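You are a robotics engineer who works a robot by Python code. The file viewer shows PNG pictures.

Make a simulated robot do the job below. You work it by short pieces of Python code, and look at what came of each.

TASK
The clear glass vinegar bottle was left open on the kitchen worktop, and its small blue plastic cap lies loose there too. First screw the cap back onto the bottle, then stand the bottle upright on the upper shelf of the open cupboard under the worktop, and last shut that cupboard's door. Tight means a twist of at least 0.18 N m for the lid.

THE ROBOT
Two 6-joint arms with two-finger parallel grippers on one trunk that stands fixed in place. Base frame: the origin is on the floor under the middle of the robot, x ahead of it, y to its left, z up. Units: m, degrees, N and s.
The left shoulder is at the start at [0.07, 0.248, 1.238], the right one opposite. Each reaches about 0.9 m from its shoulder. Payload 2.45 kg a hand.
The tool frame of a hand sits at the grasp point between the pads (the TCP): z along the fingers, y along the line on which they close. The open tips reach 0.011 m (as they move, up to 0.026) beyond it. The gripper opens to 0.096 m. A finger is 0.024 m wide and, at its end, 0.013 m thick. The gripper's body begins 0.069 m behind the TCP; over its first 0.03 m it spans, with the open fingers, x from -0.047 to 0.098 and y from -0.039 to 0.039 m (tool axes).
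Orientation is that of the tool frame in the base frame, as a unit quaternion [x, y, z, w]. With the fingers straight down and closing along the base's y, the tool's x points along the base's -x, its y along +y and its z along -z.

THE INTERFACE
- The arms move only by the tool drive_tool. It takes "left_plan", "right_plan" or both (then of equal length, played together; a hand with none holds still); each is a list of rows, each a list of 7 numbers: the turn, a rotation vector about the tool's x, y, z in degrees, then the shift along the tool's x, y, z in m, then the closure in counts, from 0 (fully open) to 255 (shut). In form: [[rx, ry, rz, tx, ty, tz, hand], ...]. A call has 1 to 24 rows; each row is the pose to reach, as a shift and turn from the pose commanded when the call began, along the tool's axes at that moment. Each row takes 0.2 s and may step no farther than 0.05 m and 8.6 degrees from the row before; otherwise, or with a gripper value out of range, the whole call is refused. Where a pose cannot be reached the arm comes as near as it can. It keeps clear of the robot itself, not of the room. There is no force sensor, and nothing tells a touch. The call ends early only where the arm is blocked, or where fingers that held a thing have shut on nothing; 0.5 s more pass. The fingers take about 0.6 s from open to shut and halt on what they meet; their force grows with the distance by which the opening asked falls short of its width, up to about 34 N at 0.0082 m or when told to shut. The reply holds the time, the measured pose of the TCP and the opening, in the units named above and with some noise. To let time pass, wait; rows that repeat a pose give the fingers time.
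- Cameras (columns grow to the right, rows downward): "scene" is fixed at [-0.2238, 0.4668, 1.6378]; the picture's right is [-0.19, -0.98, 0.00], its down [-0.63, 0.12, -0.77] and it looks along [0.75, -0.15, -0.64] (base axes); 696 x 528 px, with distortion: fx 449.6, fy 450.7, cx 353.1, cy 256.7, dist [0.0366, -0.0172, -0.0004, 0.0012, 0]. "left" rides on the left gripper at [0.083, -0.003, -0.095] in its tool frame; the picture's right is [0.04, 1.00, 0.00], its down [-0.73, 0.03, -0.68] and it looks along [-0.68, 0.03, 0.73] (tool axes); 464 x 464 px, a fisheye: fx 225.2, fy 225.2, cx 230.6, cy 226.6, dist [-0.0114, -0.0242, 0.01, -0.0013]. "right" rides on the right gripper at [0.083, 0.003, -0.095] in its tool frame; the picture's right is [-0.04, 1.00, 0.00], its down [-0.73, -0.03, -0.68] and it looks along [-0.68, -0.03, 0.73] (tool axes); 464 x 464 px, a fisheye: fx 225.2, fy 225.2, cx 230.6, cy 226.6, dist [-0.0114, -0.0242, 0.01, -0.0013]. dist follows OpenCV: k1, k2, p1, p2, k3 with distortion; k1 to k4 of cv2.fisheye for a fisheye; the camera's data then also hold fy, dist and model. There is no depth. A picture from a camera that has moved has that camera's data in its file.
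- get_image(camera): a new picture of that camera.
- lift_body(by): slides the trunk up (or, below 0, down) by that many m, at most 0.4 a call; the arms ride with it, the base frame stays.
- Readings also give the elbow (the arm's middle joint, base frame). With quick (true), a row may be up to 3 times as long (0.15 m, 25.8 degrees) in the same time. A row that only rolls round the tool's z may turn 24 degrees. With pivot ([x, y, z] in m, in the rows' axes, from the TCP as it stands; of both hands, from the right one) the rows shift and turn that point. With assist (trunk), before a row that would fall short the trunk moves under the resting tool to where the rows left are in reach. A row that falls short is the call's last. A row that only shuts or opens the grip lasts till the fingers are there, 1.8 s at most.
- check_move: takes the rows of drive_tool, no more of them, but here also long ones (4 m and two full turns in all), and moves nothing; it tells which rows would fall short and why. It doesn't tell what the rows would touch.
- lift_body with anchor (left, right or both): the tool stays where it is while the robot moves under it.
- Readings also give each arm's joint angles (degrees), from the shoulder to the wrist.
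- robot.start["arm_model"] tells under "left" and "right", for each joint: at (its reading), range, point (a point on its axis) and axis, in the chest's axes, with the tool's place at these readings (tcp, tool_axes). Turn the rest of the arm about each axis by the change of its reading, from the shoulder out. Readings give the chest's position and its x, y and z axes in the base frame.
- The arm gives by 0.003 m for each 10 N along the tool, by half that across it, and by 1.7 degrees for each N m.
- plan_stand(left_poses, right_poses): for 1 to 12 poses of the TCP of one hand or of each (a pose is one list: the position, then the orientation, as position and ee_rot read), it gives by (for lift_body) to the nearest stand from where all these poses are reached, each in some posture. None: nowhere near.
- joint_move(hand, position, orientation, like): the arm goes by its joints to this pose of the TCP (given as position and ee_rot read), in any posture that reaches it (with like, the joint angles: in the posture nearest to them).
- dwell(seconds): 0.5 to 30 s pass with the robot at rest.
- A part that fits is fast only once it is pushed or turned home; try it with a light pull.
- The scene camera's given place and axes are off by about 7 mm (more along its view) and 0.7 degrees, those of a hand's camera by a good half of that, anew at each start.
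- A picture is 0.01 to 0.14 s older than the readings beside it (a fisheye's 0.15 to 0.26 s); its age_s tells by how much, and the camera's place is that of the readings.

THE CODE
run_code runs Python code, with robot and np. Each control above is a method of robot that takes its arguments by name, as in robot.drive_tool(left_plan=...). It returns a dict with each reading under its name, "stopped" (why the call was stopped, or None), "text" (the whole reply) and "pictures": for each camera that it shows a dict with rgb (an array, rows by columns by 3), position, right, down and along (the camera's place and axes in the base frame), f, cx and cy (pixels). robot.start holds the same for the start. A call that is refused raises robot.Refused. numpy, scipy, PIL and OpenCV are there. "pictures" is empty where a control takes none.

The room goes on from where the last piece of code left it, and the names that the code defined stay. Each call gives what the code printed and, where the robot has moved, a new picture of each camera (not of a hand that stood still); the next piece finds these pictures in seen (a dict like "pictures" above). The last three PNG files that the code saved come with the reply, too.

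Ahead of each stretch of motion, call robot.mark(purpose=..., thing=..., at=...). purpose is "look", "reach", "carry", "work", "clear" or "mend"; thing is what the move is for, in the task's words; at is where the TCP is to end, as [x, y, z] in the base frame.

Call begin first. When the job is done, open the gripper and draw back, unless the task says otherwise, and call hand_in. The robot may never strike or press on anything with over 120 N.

Request:
begin()

```text
The code runs in /workdir/runs/start0.
clock: 0.0
left_position: [0.5628, 0.2487, 1.2656]
left_ee_rot: [-0.001, 1.0, -0.001, -0.003]
left_grip_width: 0.0959
left_joint angles: [154.6, 0.0, 0.0, 86.9, 0.0, -67.6, 0.0]
left_elbow: [0.26, 0.2471, 1.5634]
right_position: [0.5637, -0.249, 1.3243]
right_ee_rot: [-0.001, 1.0, -0.001, 0.0]
right_grip_width: 0.0959
right_joint angles: [156.5, 0.0, 0.0, 79.2, 0.0, -77.2, 0.0]
right_elbow: [0.247, -0.2482, 1.5695]
trunk travel left (down, up): [-0.722, 0.118]
chest position: [0.0048, 0.0004, 1.2374]
chest axes: [[1.0, 0.0, -0.0037], [0.0, 1.0, 0.0], [0.0037, 0.0, 1.0]]
at 0 s; pictures: scene, right, left
```

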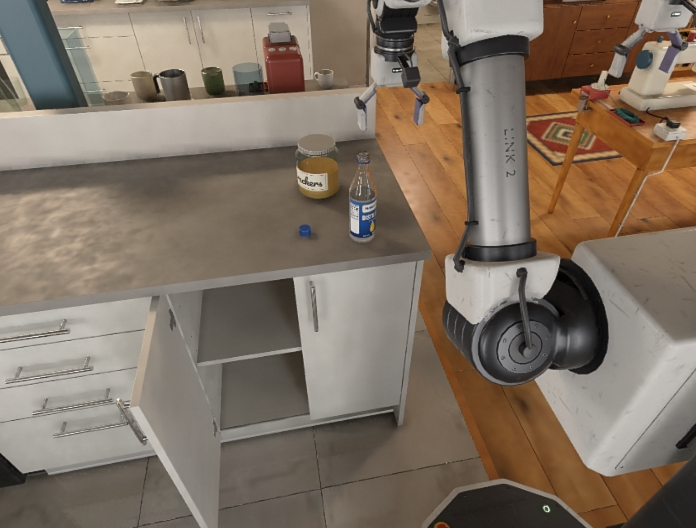

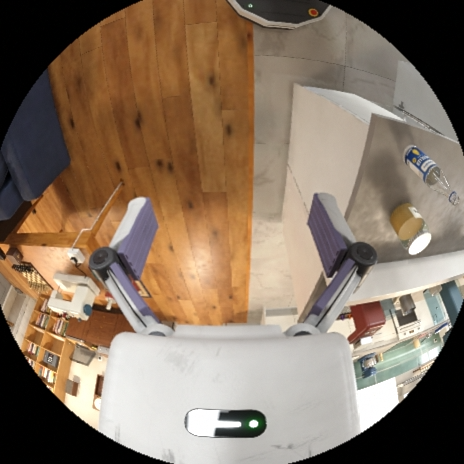

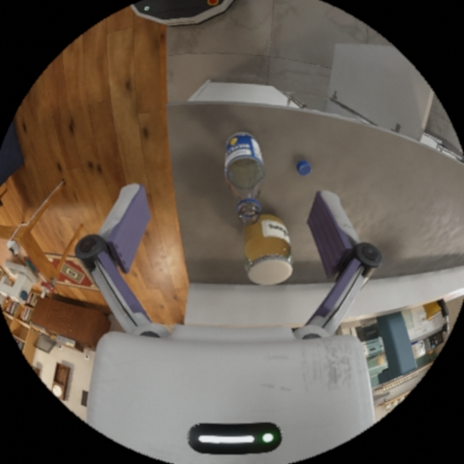

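```python
import cv2, json, os
from PIL import Image
s=robot.start
for k,v in s.items():
    if k!='pictures': print(k, v)
for c,p in s['pictures'].items():
    print(c,{k:v for k,v in p.items() if k!='rgb'})
print(os.listdir('.'))
def crop(p,box,sc,name):
    im=Image.fromarray(p['rgb']).crop(box); im=im.resize((im.width*sc,im.height*sc),Image.BICUBIC); im.save(name)
P0=s['pictures']
crop(P0['scene'],(270,120,450,280),6,'a.png')
crop(P0['left'],(170,70,350,300),5,'b.png')
crop(P0['right'],(280,60,464,280),5,'c.png')
```

```text
stopped None
text clock: 0.0
left_position: [0.5628, 0.2487, 1.2656]
left_ee_rot: [-0.001, 1.0, -0.001, -0.003]
left_grip_width: 0.0959
left_joint angles: [154.6, 0.0, 0.0, 86.9, 0.0, -67.6, 0.0]
left_elbow: [0.26, 0.2471, 1.5634]
right_position: [0.5637, -0.249, 1.3243]
right_ee_rot: [-0.001, 1.0, -0.001, 0.0]
right_grip_width: 0.0959
right_joint angles: [156.5, 0.0, 0.0, 79.2, 0.0, -77.2, 0.0]
right_elbow: [0.247, -0.2482, 1.5695]
trunk travel left (down, up): [-0.722, 0.118]
chest position: [0.0048, 0.0004, 1.2374]
chest axes: [[1.0, 0.0, -0.0037], [0.0, 1.0, 0.0], [0.0037, 0.0, 1.0]]
clock 0.0
left_position [0.5628, 0.2487, 1.2656]
left_ee_rot [-0.001, 1.0, -0.001, -0.003]
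left_grip_width 0.0959
left_joint angles [154.6, 0.0, 0.0, 86.9, 0.0, -67.6, 0.0]
left_elbow [0.26, 0.2471, 1.5634]
right_position [0.5637, -0.249, 1.3243]
right_ee_rot [-0.001, 1.0, -0.001, 0.0]
right_grip_width 0.0959
right_joint angles [156.5, 0.0, 0.0, 79.2, 0.0, -77.2, 0.0]
right_elbow [0.247, -0.2482, 1.5695]
trunk travel left (down, up) [-0.722, 0.118]
chest position [0.0048, 0.0004, 1.2374]
chest axes [[1.0, 0.0, -0.0037], [0.0, 1.0, 0.0], [0.0037, 0.0, 1.0]]
arm_model {'left': {'at': [154.57, 0.03, 0.0, 86.95, 0.03, -67.6, 0.0], 'range': [[-66.0, 170.0], [-23.0, 147.0], [0.0, 0.0], [2.0, 144.0], [-164.0, 164.0], [-115.0, 115.0], [-172.0, 172.0]], 'point': [[0.0654, 0.1759, 0.0005], [0.0654, 0.2482, 0.0005], [0.1135, 0.2483, 0.1025], [0.2536, 0.2484, 0.3273], [0.3575, 0.2484, 0.3184], [0.5535, 0.2484, 0.2385], [0.5537, 0.2483, 0.1835]], 'axis': [[0.0, -1.0, 0.0], [-0.9047, 0.0, 0.4261], [0.0, 0.0, 0.0], [-0.0002, 1.0, -0.0004], [-0.9261, 0.0, 0.3773], [0.0004, -1.0, 0.001], [-0.004, 0.001, 1.0]], 'slides': [False, False, False, False, False, False, False], 'tcp': [0.5543, 0.2482, 0.0319], 'tool_axes': [[-1.0, -0.0004, -0.004], [-0.0004, 1.0, -0.001], [0.004, -0.001, -1.0]]}, 'right': {'at': [156.54, 0.0, 0.0, 79.25, -0.01, -77.18, -0.01], 'range': [[-66.0, 170.0], [-23.0, 147.0], [0.0, 0.0], [2.0, 144.0], [-164.0, 164.0], [-115.0, 115.0], [-172.0, 172.0]], 'point': [[0.0654, -0.1759, 0.0005], [0.0654, -0.2483, 0.0005], [0.1099, -0.2483, 0.1041], [0.2422, -0.2483, 0.3335], [0.3462, -0.2483, 0.3422], [0.5528, -0.2483, 0.2965], [0.5531, -0.2483, 0.2415]], 'axis': [[0.0, -1.0, 0.0], [0.9188, 0.0, -0.3947], [0.0, 0.0, 0.0], [0.0, 1.0, 0.0001], [0.9763, 0.0, -0.2163], [0.0, -1.0, 0.0002], [0.0057, -0.0002, -1.0]], 'slides': [False, False, False, False, False, False, False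], 'tcp': [0.5539, -0.2483, 0.0899], 'tool_axes': [[-1.0, -0.0002, -0.0057], [-0.0002, 1.0, -0.0002], [0.0057, -0.0002, -1.0]]}}
scene {'position': array([-0.2238,  0.4668,  1.6378]), 'right': array([-0.1947, -0.9809,  0.    ]), 'down': array([-0.6296,  0.125 , -0.7668]), 'along': array([ 0.7521, -0.1493, -0.6419]), 'f': 449.6, 'cx': 353.1, 'cy': 256.7, 'fy': 450.7, 'dist': array([ 0.0366, -0.0172, -0.0004,  0.0012,  0.    ]), 'model': 'radial', 'age_s': 0.065}
right {'position': array([ 0.4819, -0.2452,  1.4178]), 'right': array([ 0.0403,  0.9992, -0.001 ]), 'down': array([ 0.7359, -0.029 ,  0.6764]), 'along': array([ 0.6759, -0.0279, -0.7365]), 'f': 225.2, 'cx': 230.6, 'cy': 226.6, 'fy': 225.2, 'dist': array([-0.0114, -0.0242,  0.01  , -0.0013]), 'model': 'fisheye', 'age_s': 0.217}
left {'position': array([0.4817, 0.2439, 1.3611]), 'right': array([-0.0403,  0.9992, -0.0015]), 'down': array([0.736 , 0.0307, 0.6763]), 'along': array([ 0.6757,  0.0261, -0.7367]), 'f': 225.2, 'cx': 230.6, 'cy': 226.6, 'fy': 225.2, 'dist': array([-0.0114, -0.0242,  0.01  , -0.0013]), 'model': 'fisheye', 'age_s': 0.198}
['now.json', '.link', '.new', '.mark', '.shown', 'printed.txt', 'pics']
at 0 s; pictures: a.png, b.png, c.png
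```

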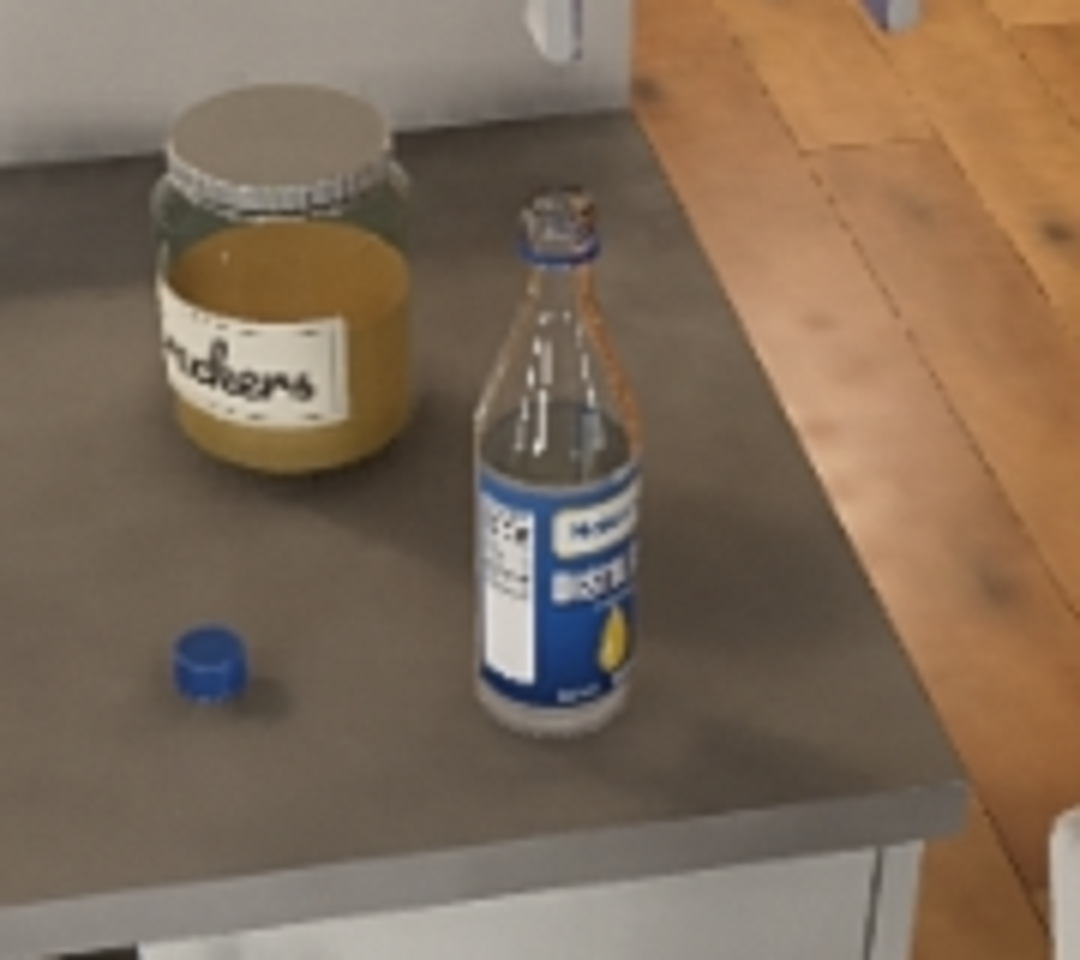

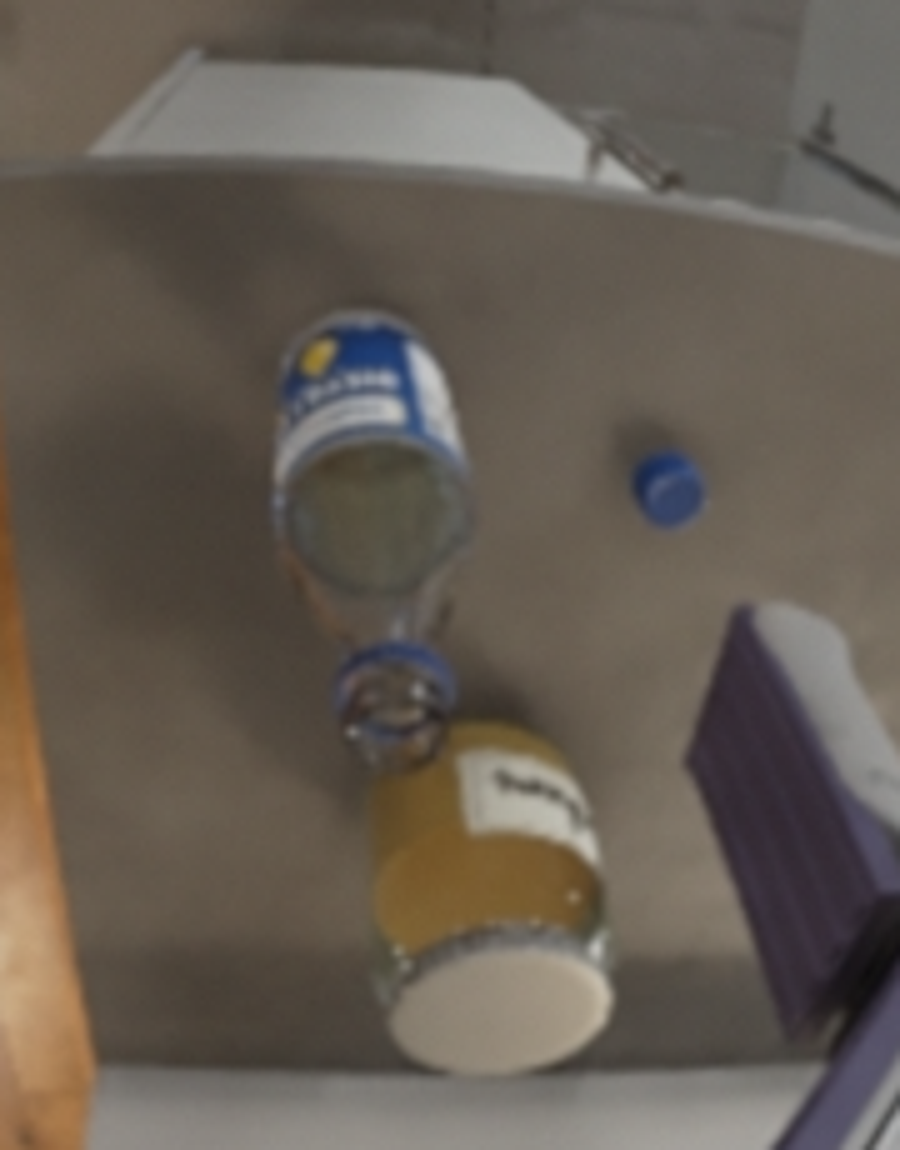

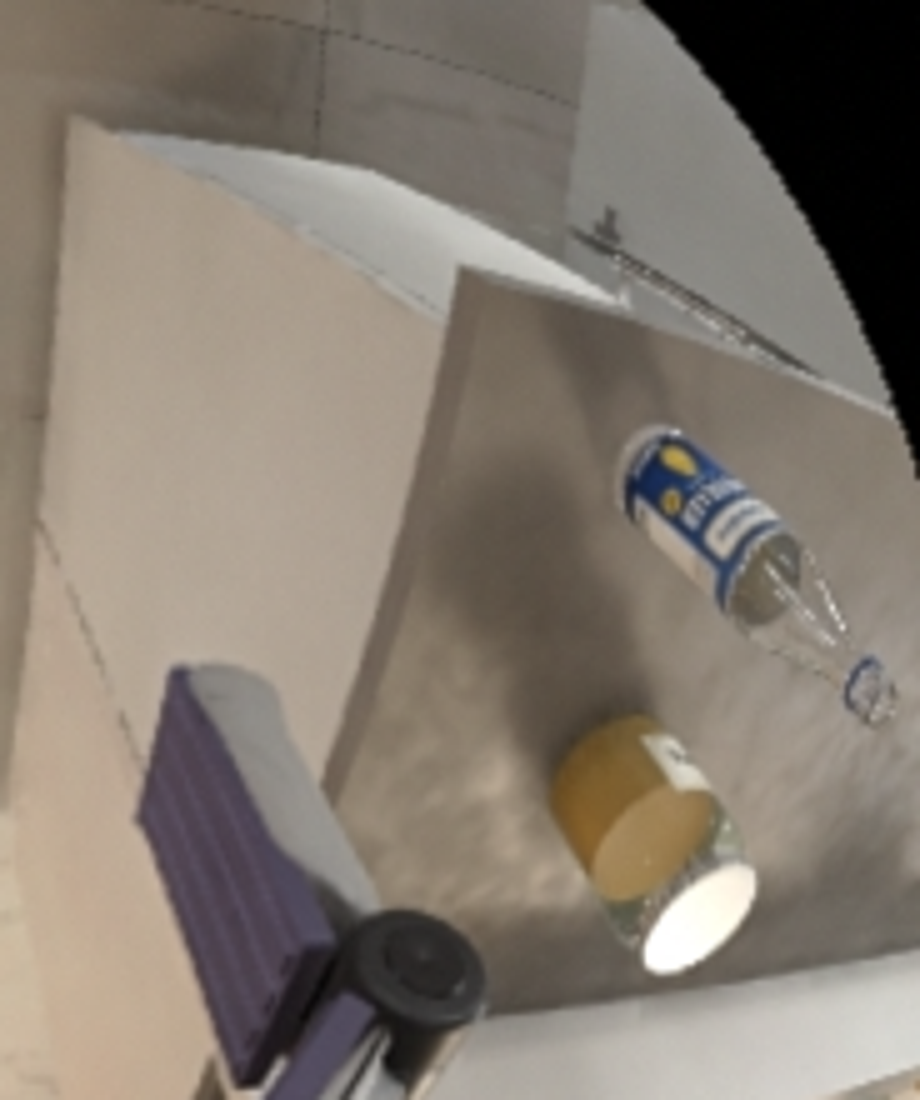

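```python
from scipy.spatial.transform import Rotation as Rot, Slerp
from scipy.optimize import least_squares
np.set_printoptions(precision=4,suppress=True,linewidth=160)
def Kof(p): return np.array([[p['f'],0,p['cx']],[0,p['fy'],p['cy']],[0,0,1.]])
def Rof(p): return np.stack([p['right'],p['down'],p['along']],1)
def ray(p,uv):
    a=np.array(uv,float).reshape(1,1,2)
    if p['model']=='fisheye':
        x=(uv[0]-p['cx'])/p['f']; y=(uv[1]-p['cy'])/p['fy']; td=np.hypot(x,y); k=p['dist']; t=td
        for i in range(30): t=td/(1+k[0]*t**2+k[1]*t**4+k[2]*t**6+k[3]*t**8)
        d=np.array([np.sin(t)*x/td,np.sin(t)*y/td,np.cos(t)])
    else:
        n=cv2.undistortPoints(a,Kof(p),np.array(p['dist'])).ravel(); d=np.array([n[0],n[1],1])
    d=Rof(p)@d
    return np.array(p['position']),d/np.linalg.norm(d)
def proj(p,X):
    X=np.atleast_2d(X); c=(X-p['position'])@Rof(p)
    if p['model']=='fisheye':
        r=np.hypot(c[:,0],c[:,1])+1e-12; t=np.arctan2(r,c[:,2]); k=p['dist']; td=t*(1+k[0]*t**2+k[1]*t**4+k[2]*t**6+k[3]*t**8)
        return np.stack([p['cx']+p['f']*td*c[:,0]/r,p['cy']+p['fy']*td*c[:,1]/r],1)
    return cv2.projectPoints(c.reshape(-1,1,3),np.zeros(3),np.zeros(3),Kof(p),np.array(p['dist']))[0].reshape(-1,2)
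def tri(*obs):
    A=np.zeros((3,3));b=np.zeros(3);rs=[]
    for p,uv in obs:
        o,d=ray(p,uv);M=np.eye(3)-np.outer(d,d);A+=M;b+=M@o;rs.append((o,M))
    X=np.linalg.solve(A,b)
    return X,np.array([np.linalg.norm(M@(X-o)) for o,M in rs])
def onp(p,uv,val,ax=2):
    o,d=ray(p,uv);return o+d*(val-o[ax])/d[ax]
def cu(x,y,box,sc): return (box[0]+(x+.5)/sc-.5,box[1]+(y+.5)/sc-.5)
S,L,R_=P0['scene'],P0['left'],P0['right']
a=lambda x,y:(S,cu(x,y,(270,120),6)); b=lambda x,y:(L,cu(x,y,(170,70),5)); c=lambda x,y:(R_,cu(x,y,(280,60),5))
print('cap top',tri(a(210,648),b(674,499)))
print('mouth',tri(a(561,205),b(393,730),c(879,703)),tri(a(561,205),b(393,730)))
print('jar top',tri(a(279,135),b(500,1012),c(700,917)))
print('corner',tri(a(966,783),c(460,265)))
crop(S,(90,240,450,528),3,'a.png')
crop(L,(270,20,464,200),5,'b.png')
crop(R_,(350,40,464,160),8,'c.png')
```

```text
cap top (array([0.6808, 0.4044, 0.9739]), array([0.0066, 0.0066]))
mouth (array([0.6645, 0.2673, 1.1561]), array([0.0143, 0.0114, 0.0079])) (array([0.6292, 0.2714, 1.1874]), array([0.005, 0.005]))
jar top (array([0.8975, 0.3441, 1.0752]), array([0.0197, 0.0141, 0.0085]))
corner (array([0.5798, 0.1032, 0.9281]), array([0.0123, 0.0123]))
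at 0 s; pictures: a.png, b.png, c.png
```

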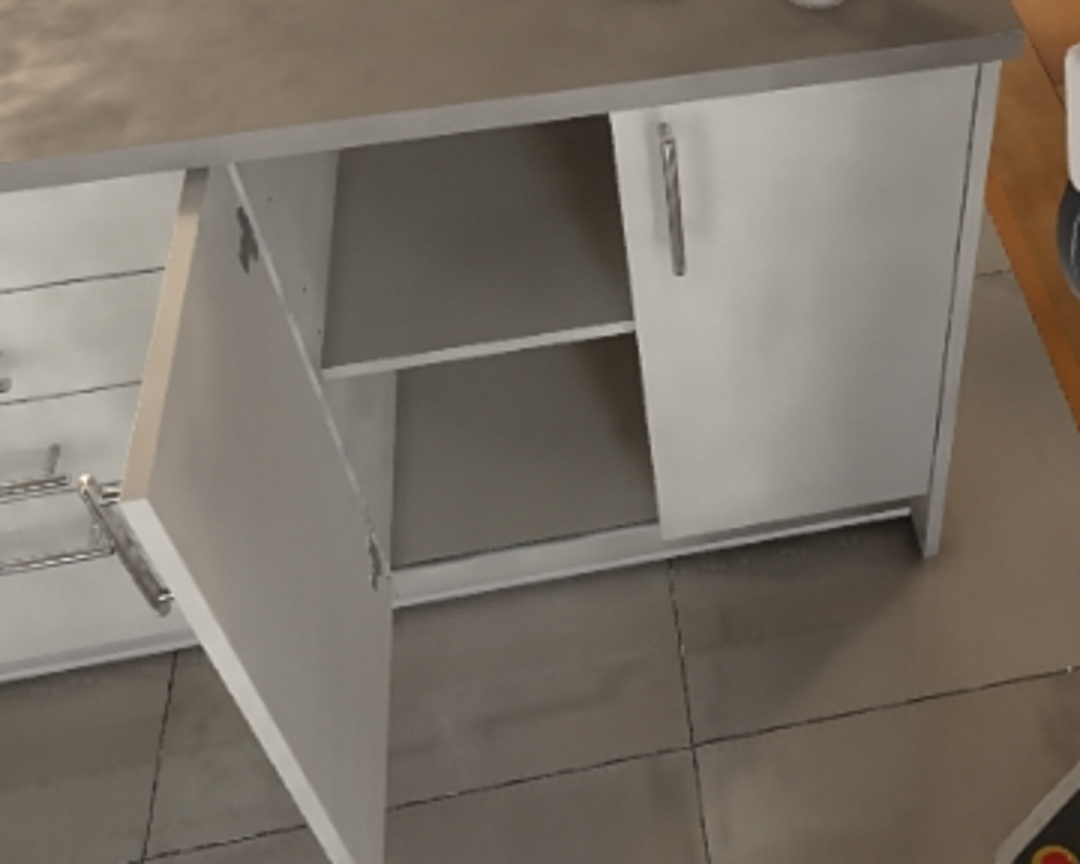

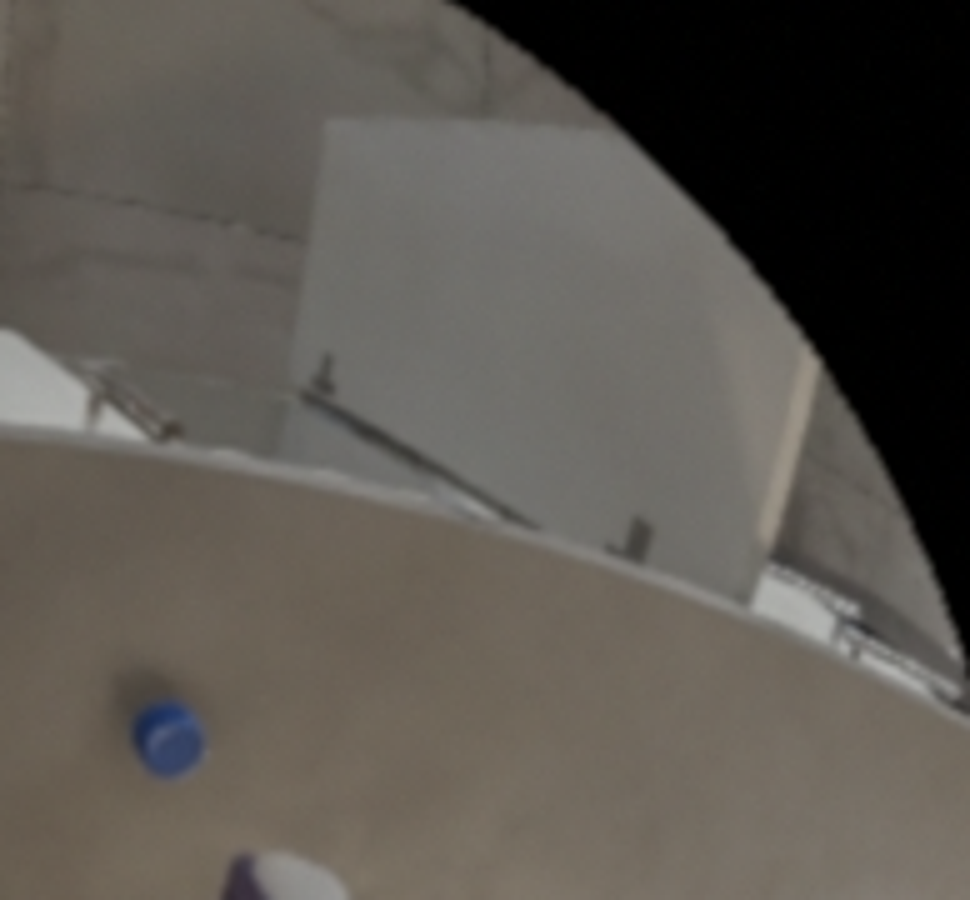

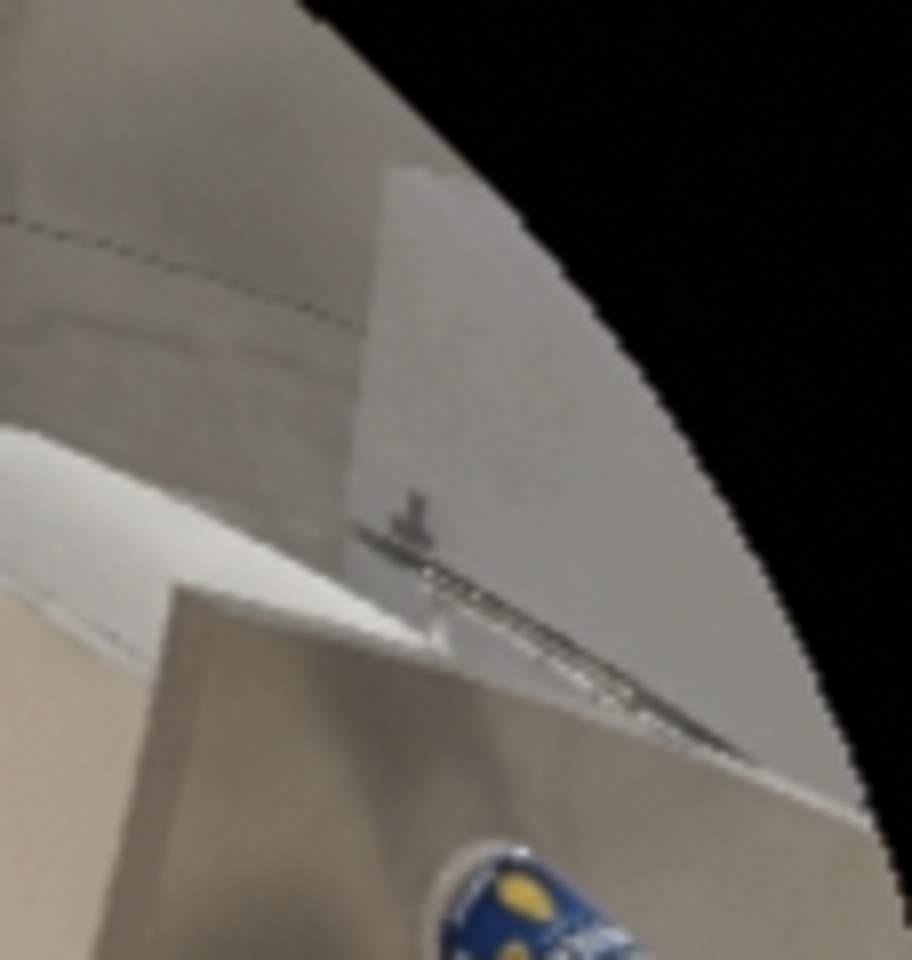

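```python
def grab(cam,n=5):
    ps=[robot.get_image(camera=cam) for i in range(n)]
    global lastg; lastg=ps[-1]
    ps=[r['pictures'][cam] for r in ps]
    p=dict(ps[-1]); p['rgb']=np.mean([q['rgb'] for q in ps],0).round().astype(np.uint8)
    for k in ['position','right','down','along']: p[k]=np.mean([q[k] for q in ps],0)
    p['cam']=cam
    return p
S=grab('scene');L=grab('left');R_=grab('right')
print(lastg['text'])
for p in (S,L,R_): print({k:v for k,v in p.items() if k!='rgb'})
from PIL import ImageDraw
def crop(p,box,sc,name,pts=None,grid=10,gain=1.0):
    im=Image.fromarray(np.clip(p['rgb']*gain,0,255).astype(np.uint8)).crop(box); im=im.resize((im.width*sc,im.height*sc),Image.BICUBIC)
    d=ImageDraw.Draw(im)
    if pts is not None:
        for u,v in pts:
            x=(u+.5-box[0])*sc-.5;y=(v+.5-box[1])*sc-.5
            d.ellipse([x-1,y-1,x+1,y+1],fill=(255,0,0))
    im.save(name)
crop(S,(330,0,450,150),8,'a.png')
crop(L,(120,0,360,140),5,'b.png',gain=1.4)
crop(R_,(210,0,450,140),5,'c.png',gain=1.2)
```

```text
taken
{'position': array([-0.2238,  0.4668,  1.6378]), 'right': array([-0.1947, -0.9809,  0.    ]), 'down': array([-0.6296,  0.125 , -0.7668]), 'along': array([ 0.7521, -0.1493, -0.6419]), 'f': 449.6, 'cx': 353.1, 'cy': 256.7, 'fy': 450.7, 'dist': array([ 0.0366, -0.0172, -0.0004,  0.0012,  0.    ]), 'model': 'radial', 'age_s': 0.065, 'cam': 'scene'}
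{'position': array([0.4817, 0.2439, 1.3611]), 'right': array([-0.0403,  0.9992, -0.0015]), 'down': array([0.736 , 0.0307, 0.6763]), 'along': array([ 0.6757,  0.0261, -0.7367]), 'f': 225.2, 'cx': 230.6, 'cy': 226.6, 'fy': 225.2, 'dist': array([-0.0114, -0.0242,  0.01  , -0.0013]), 'model': 'fisheye', 'age_s': 0.198, 'cam': 'left'}
{'position': array([ 0.4819, -0.2452,  1.4178]), 'right': array([ 0.0403,  0.9992, -0.001 ]), 'down': array([ 0.7359, -0.029 ,  0.6764]), 'along': array([ 0.6759, -0.0279, -0.7365]), 'f': 225.2, 'cx': 230.6, 'cy': 226.6, 'fy': 225.2, 'dist': array([-0.0114, -0.0242,  0.01  , -0.0013]), 'model': 'fisheye', 'age_s': 0.217, 'cam': 'right'}
at 0 s; pictures: a.png, b.png, c.png
```

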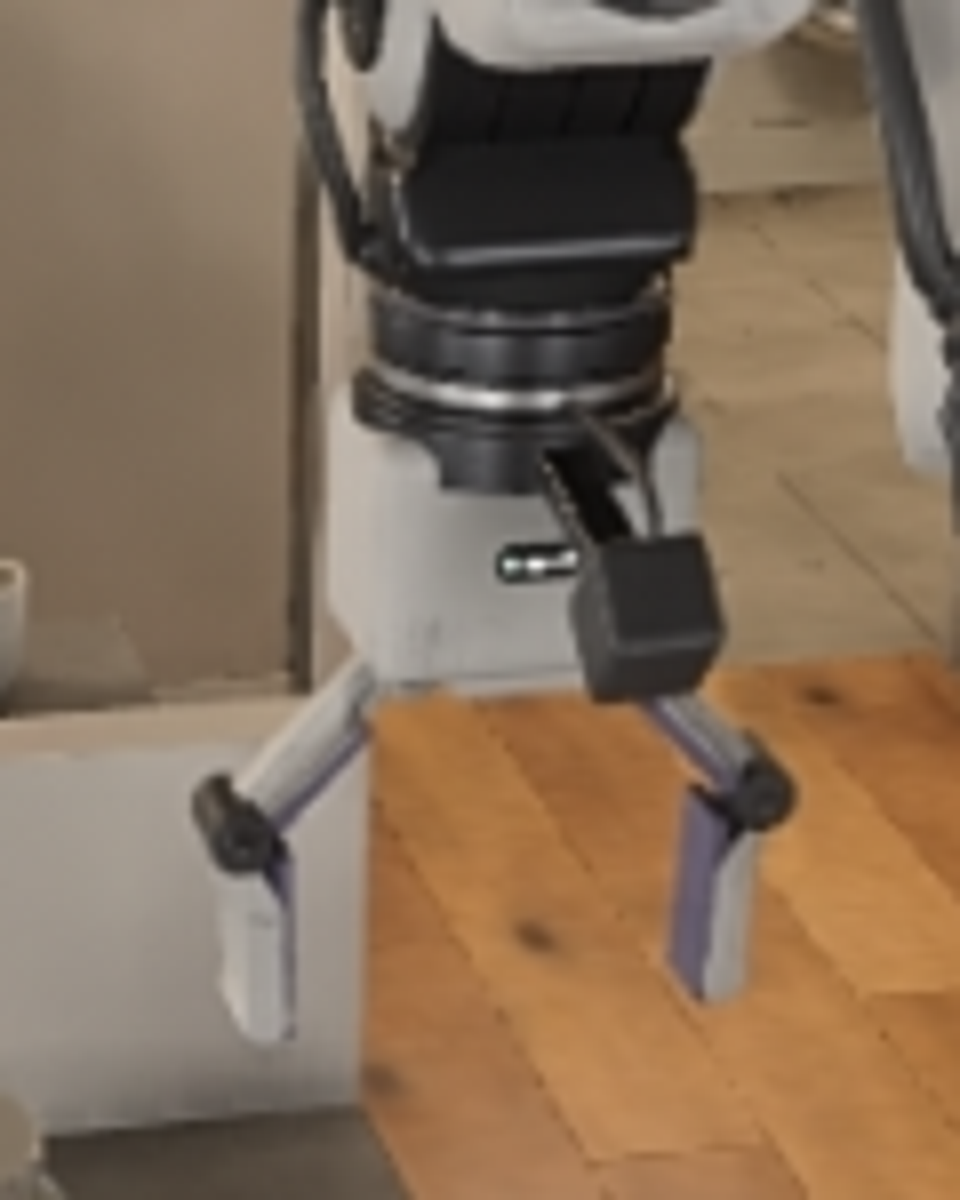

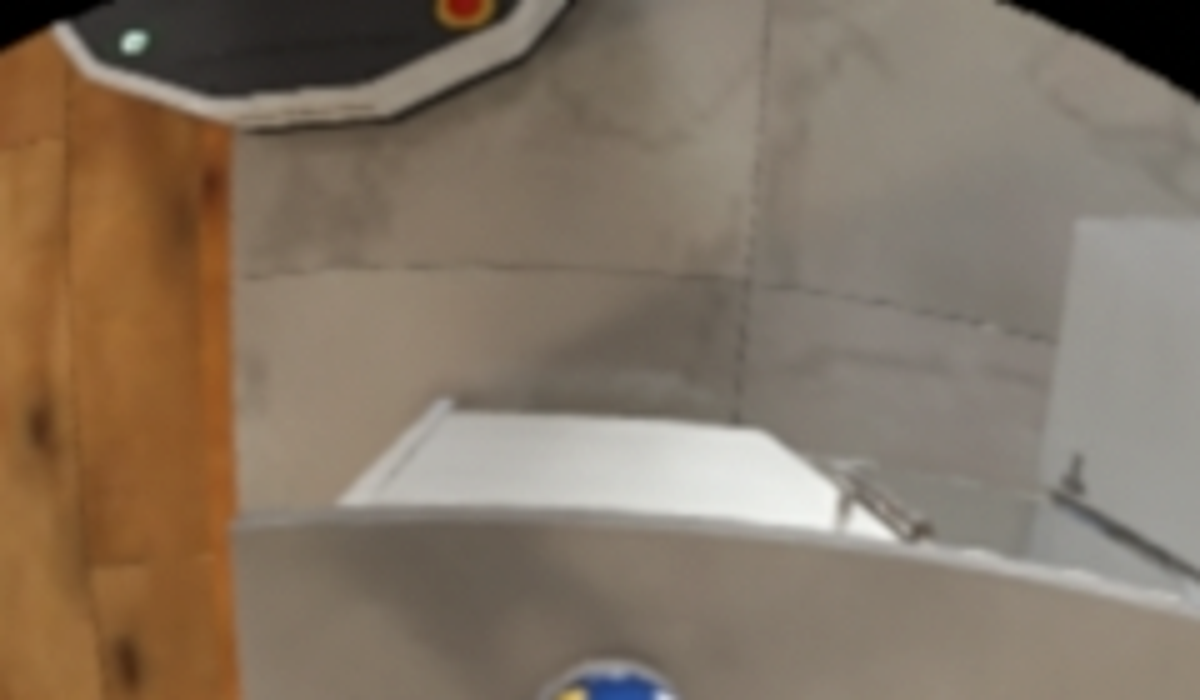

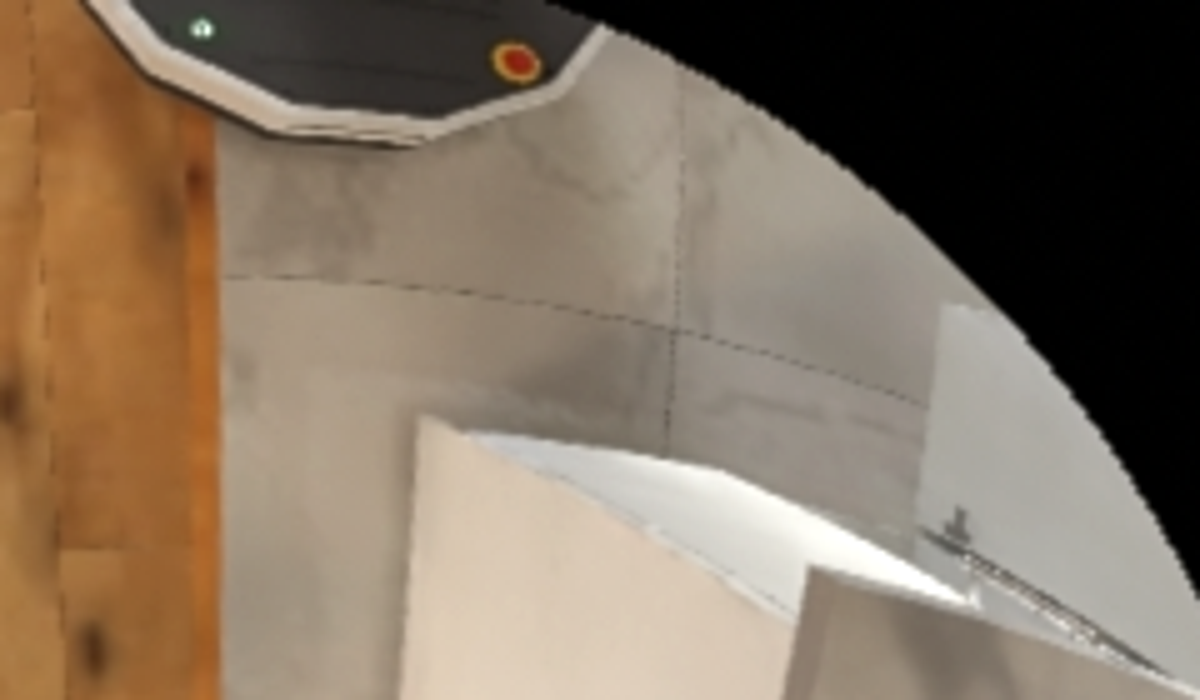

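```python
crop(S,(280,320,600,528),4,'a.png',gain=1.4)
crop(L,(70,160,390,340),4,'b.png',gain=1.4)
crop(R_,(70,160,390,340),4,'c.png',gain=1.1)
```

```text
at 0 s; pictures: a.png, b.png, c.png
```

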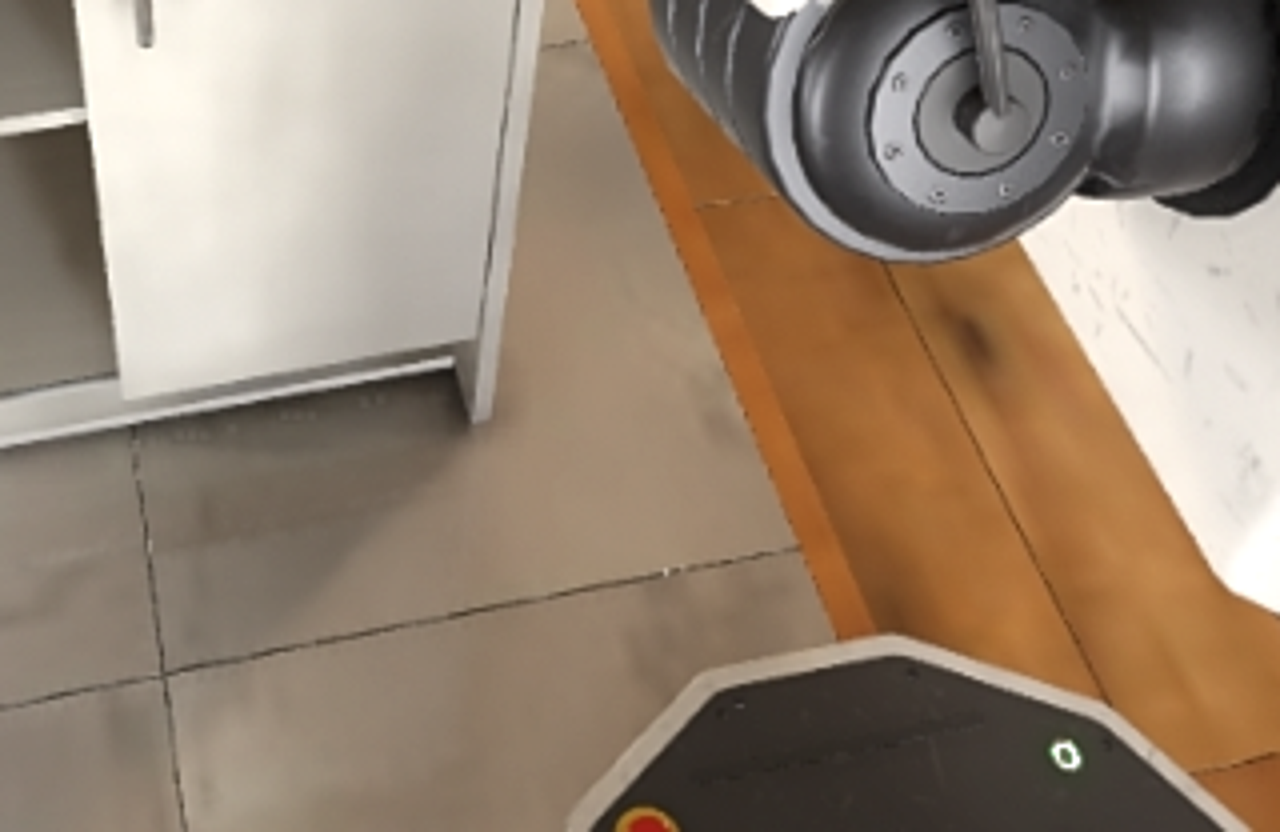

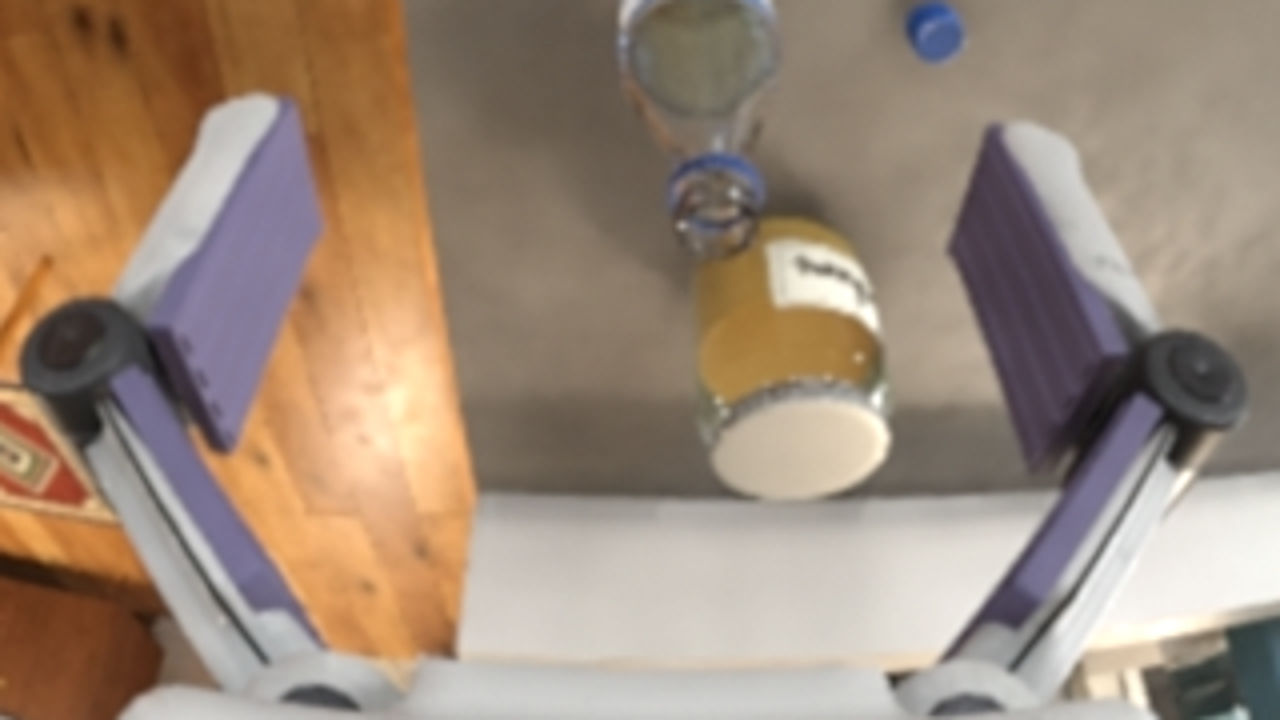

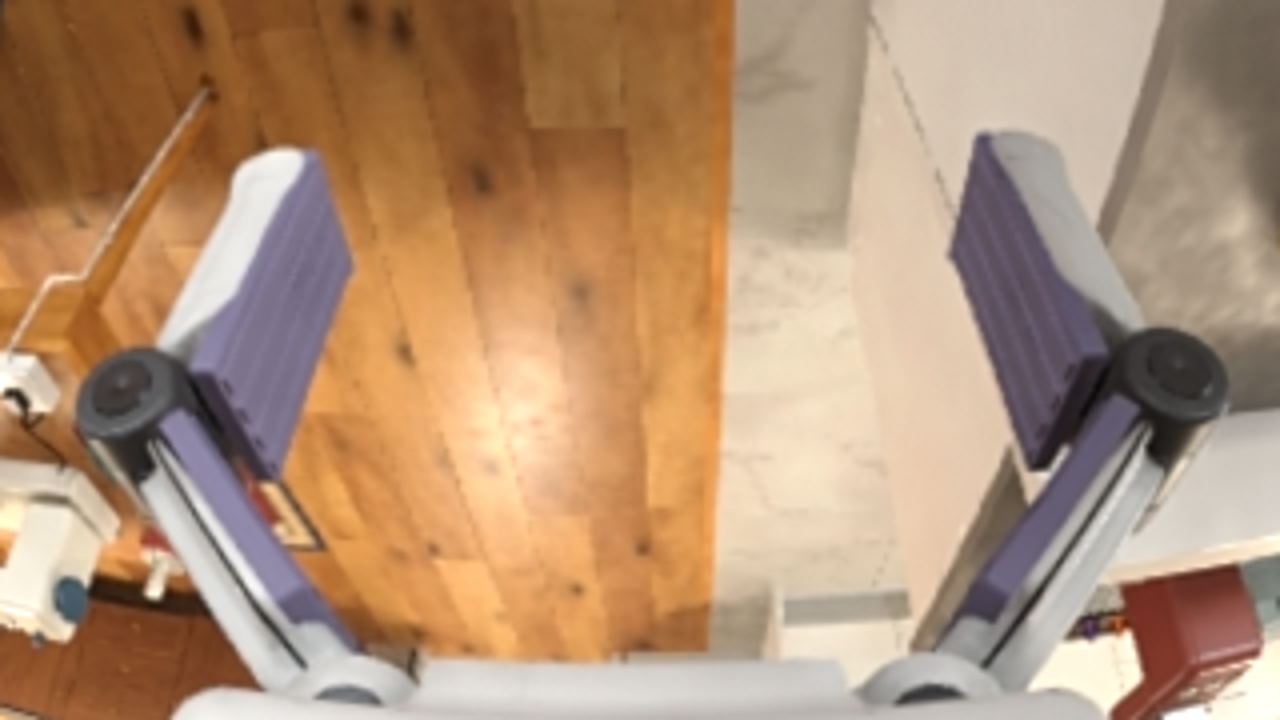

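```python
crop(S,(440,0,696,260),4,'a.png',gain=1.2)
crop(L,(0,90,200,340),5,'b.png',gain=1.4)
crop(R_,(20,70,270,340),4,'c.png',gain=1.1)
```

```text
at 0 s; pictures: a.png, b.png, c.png
```

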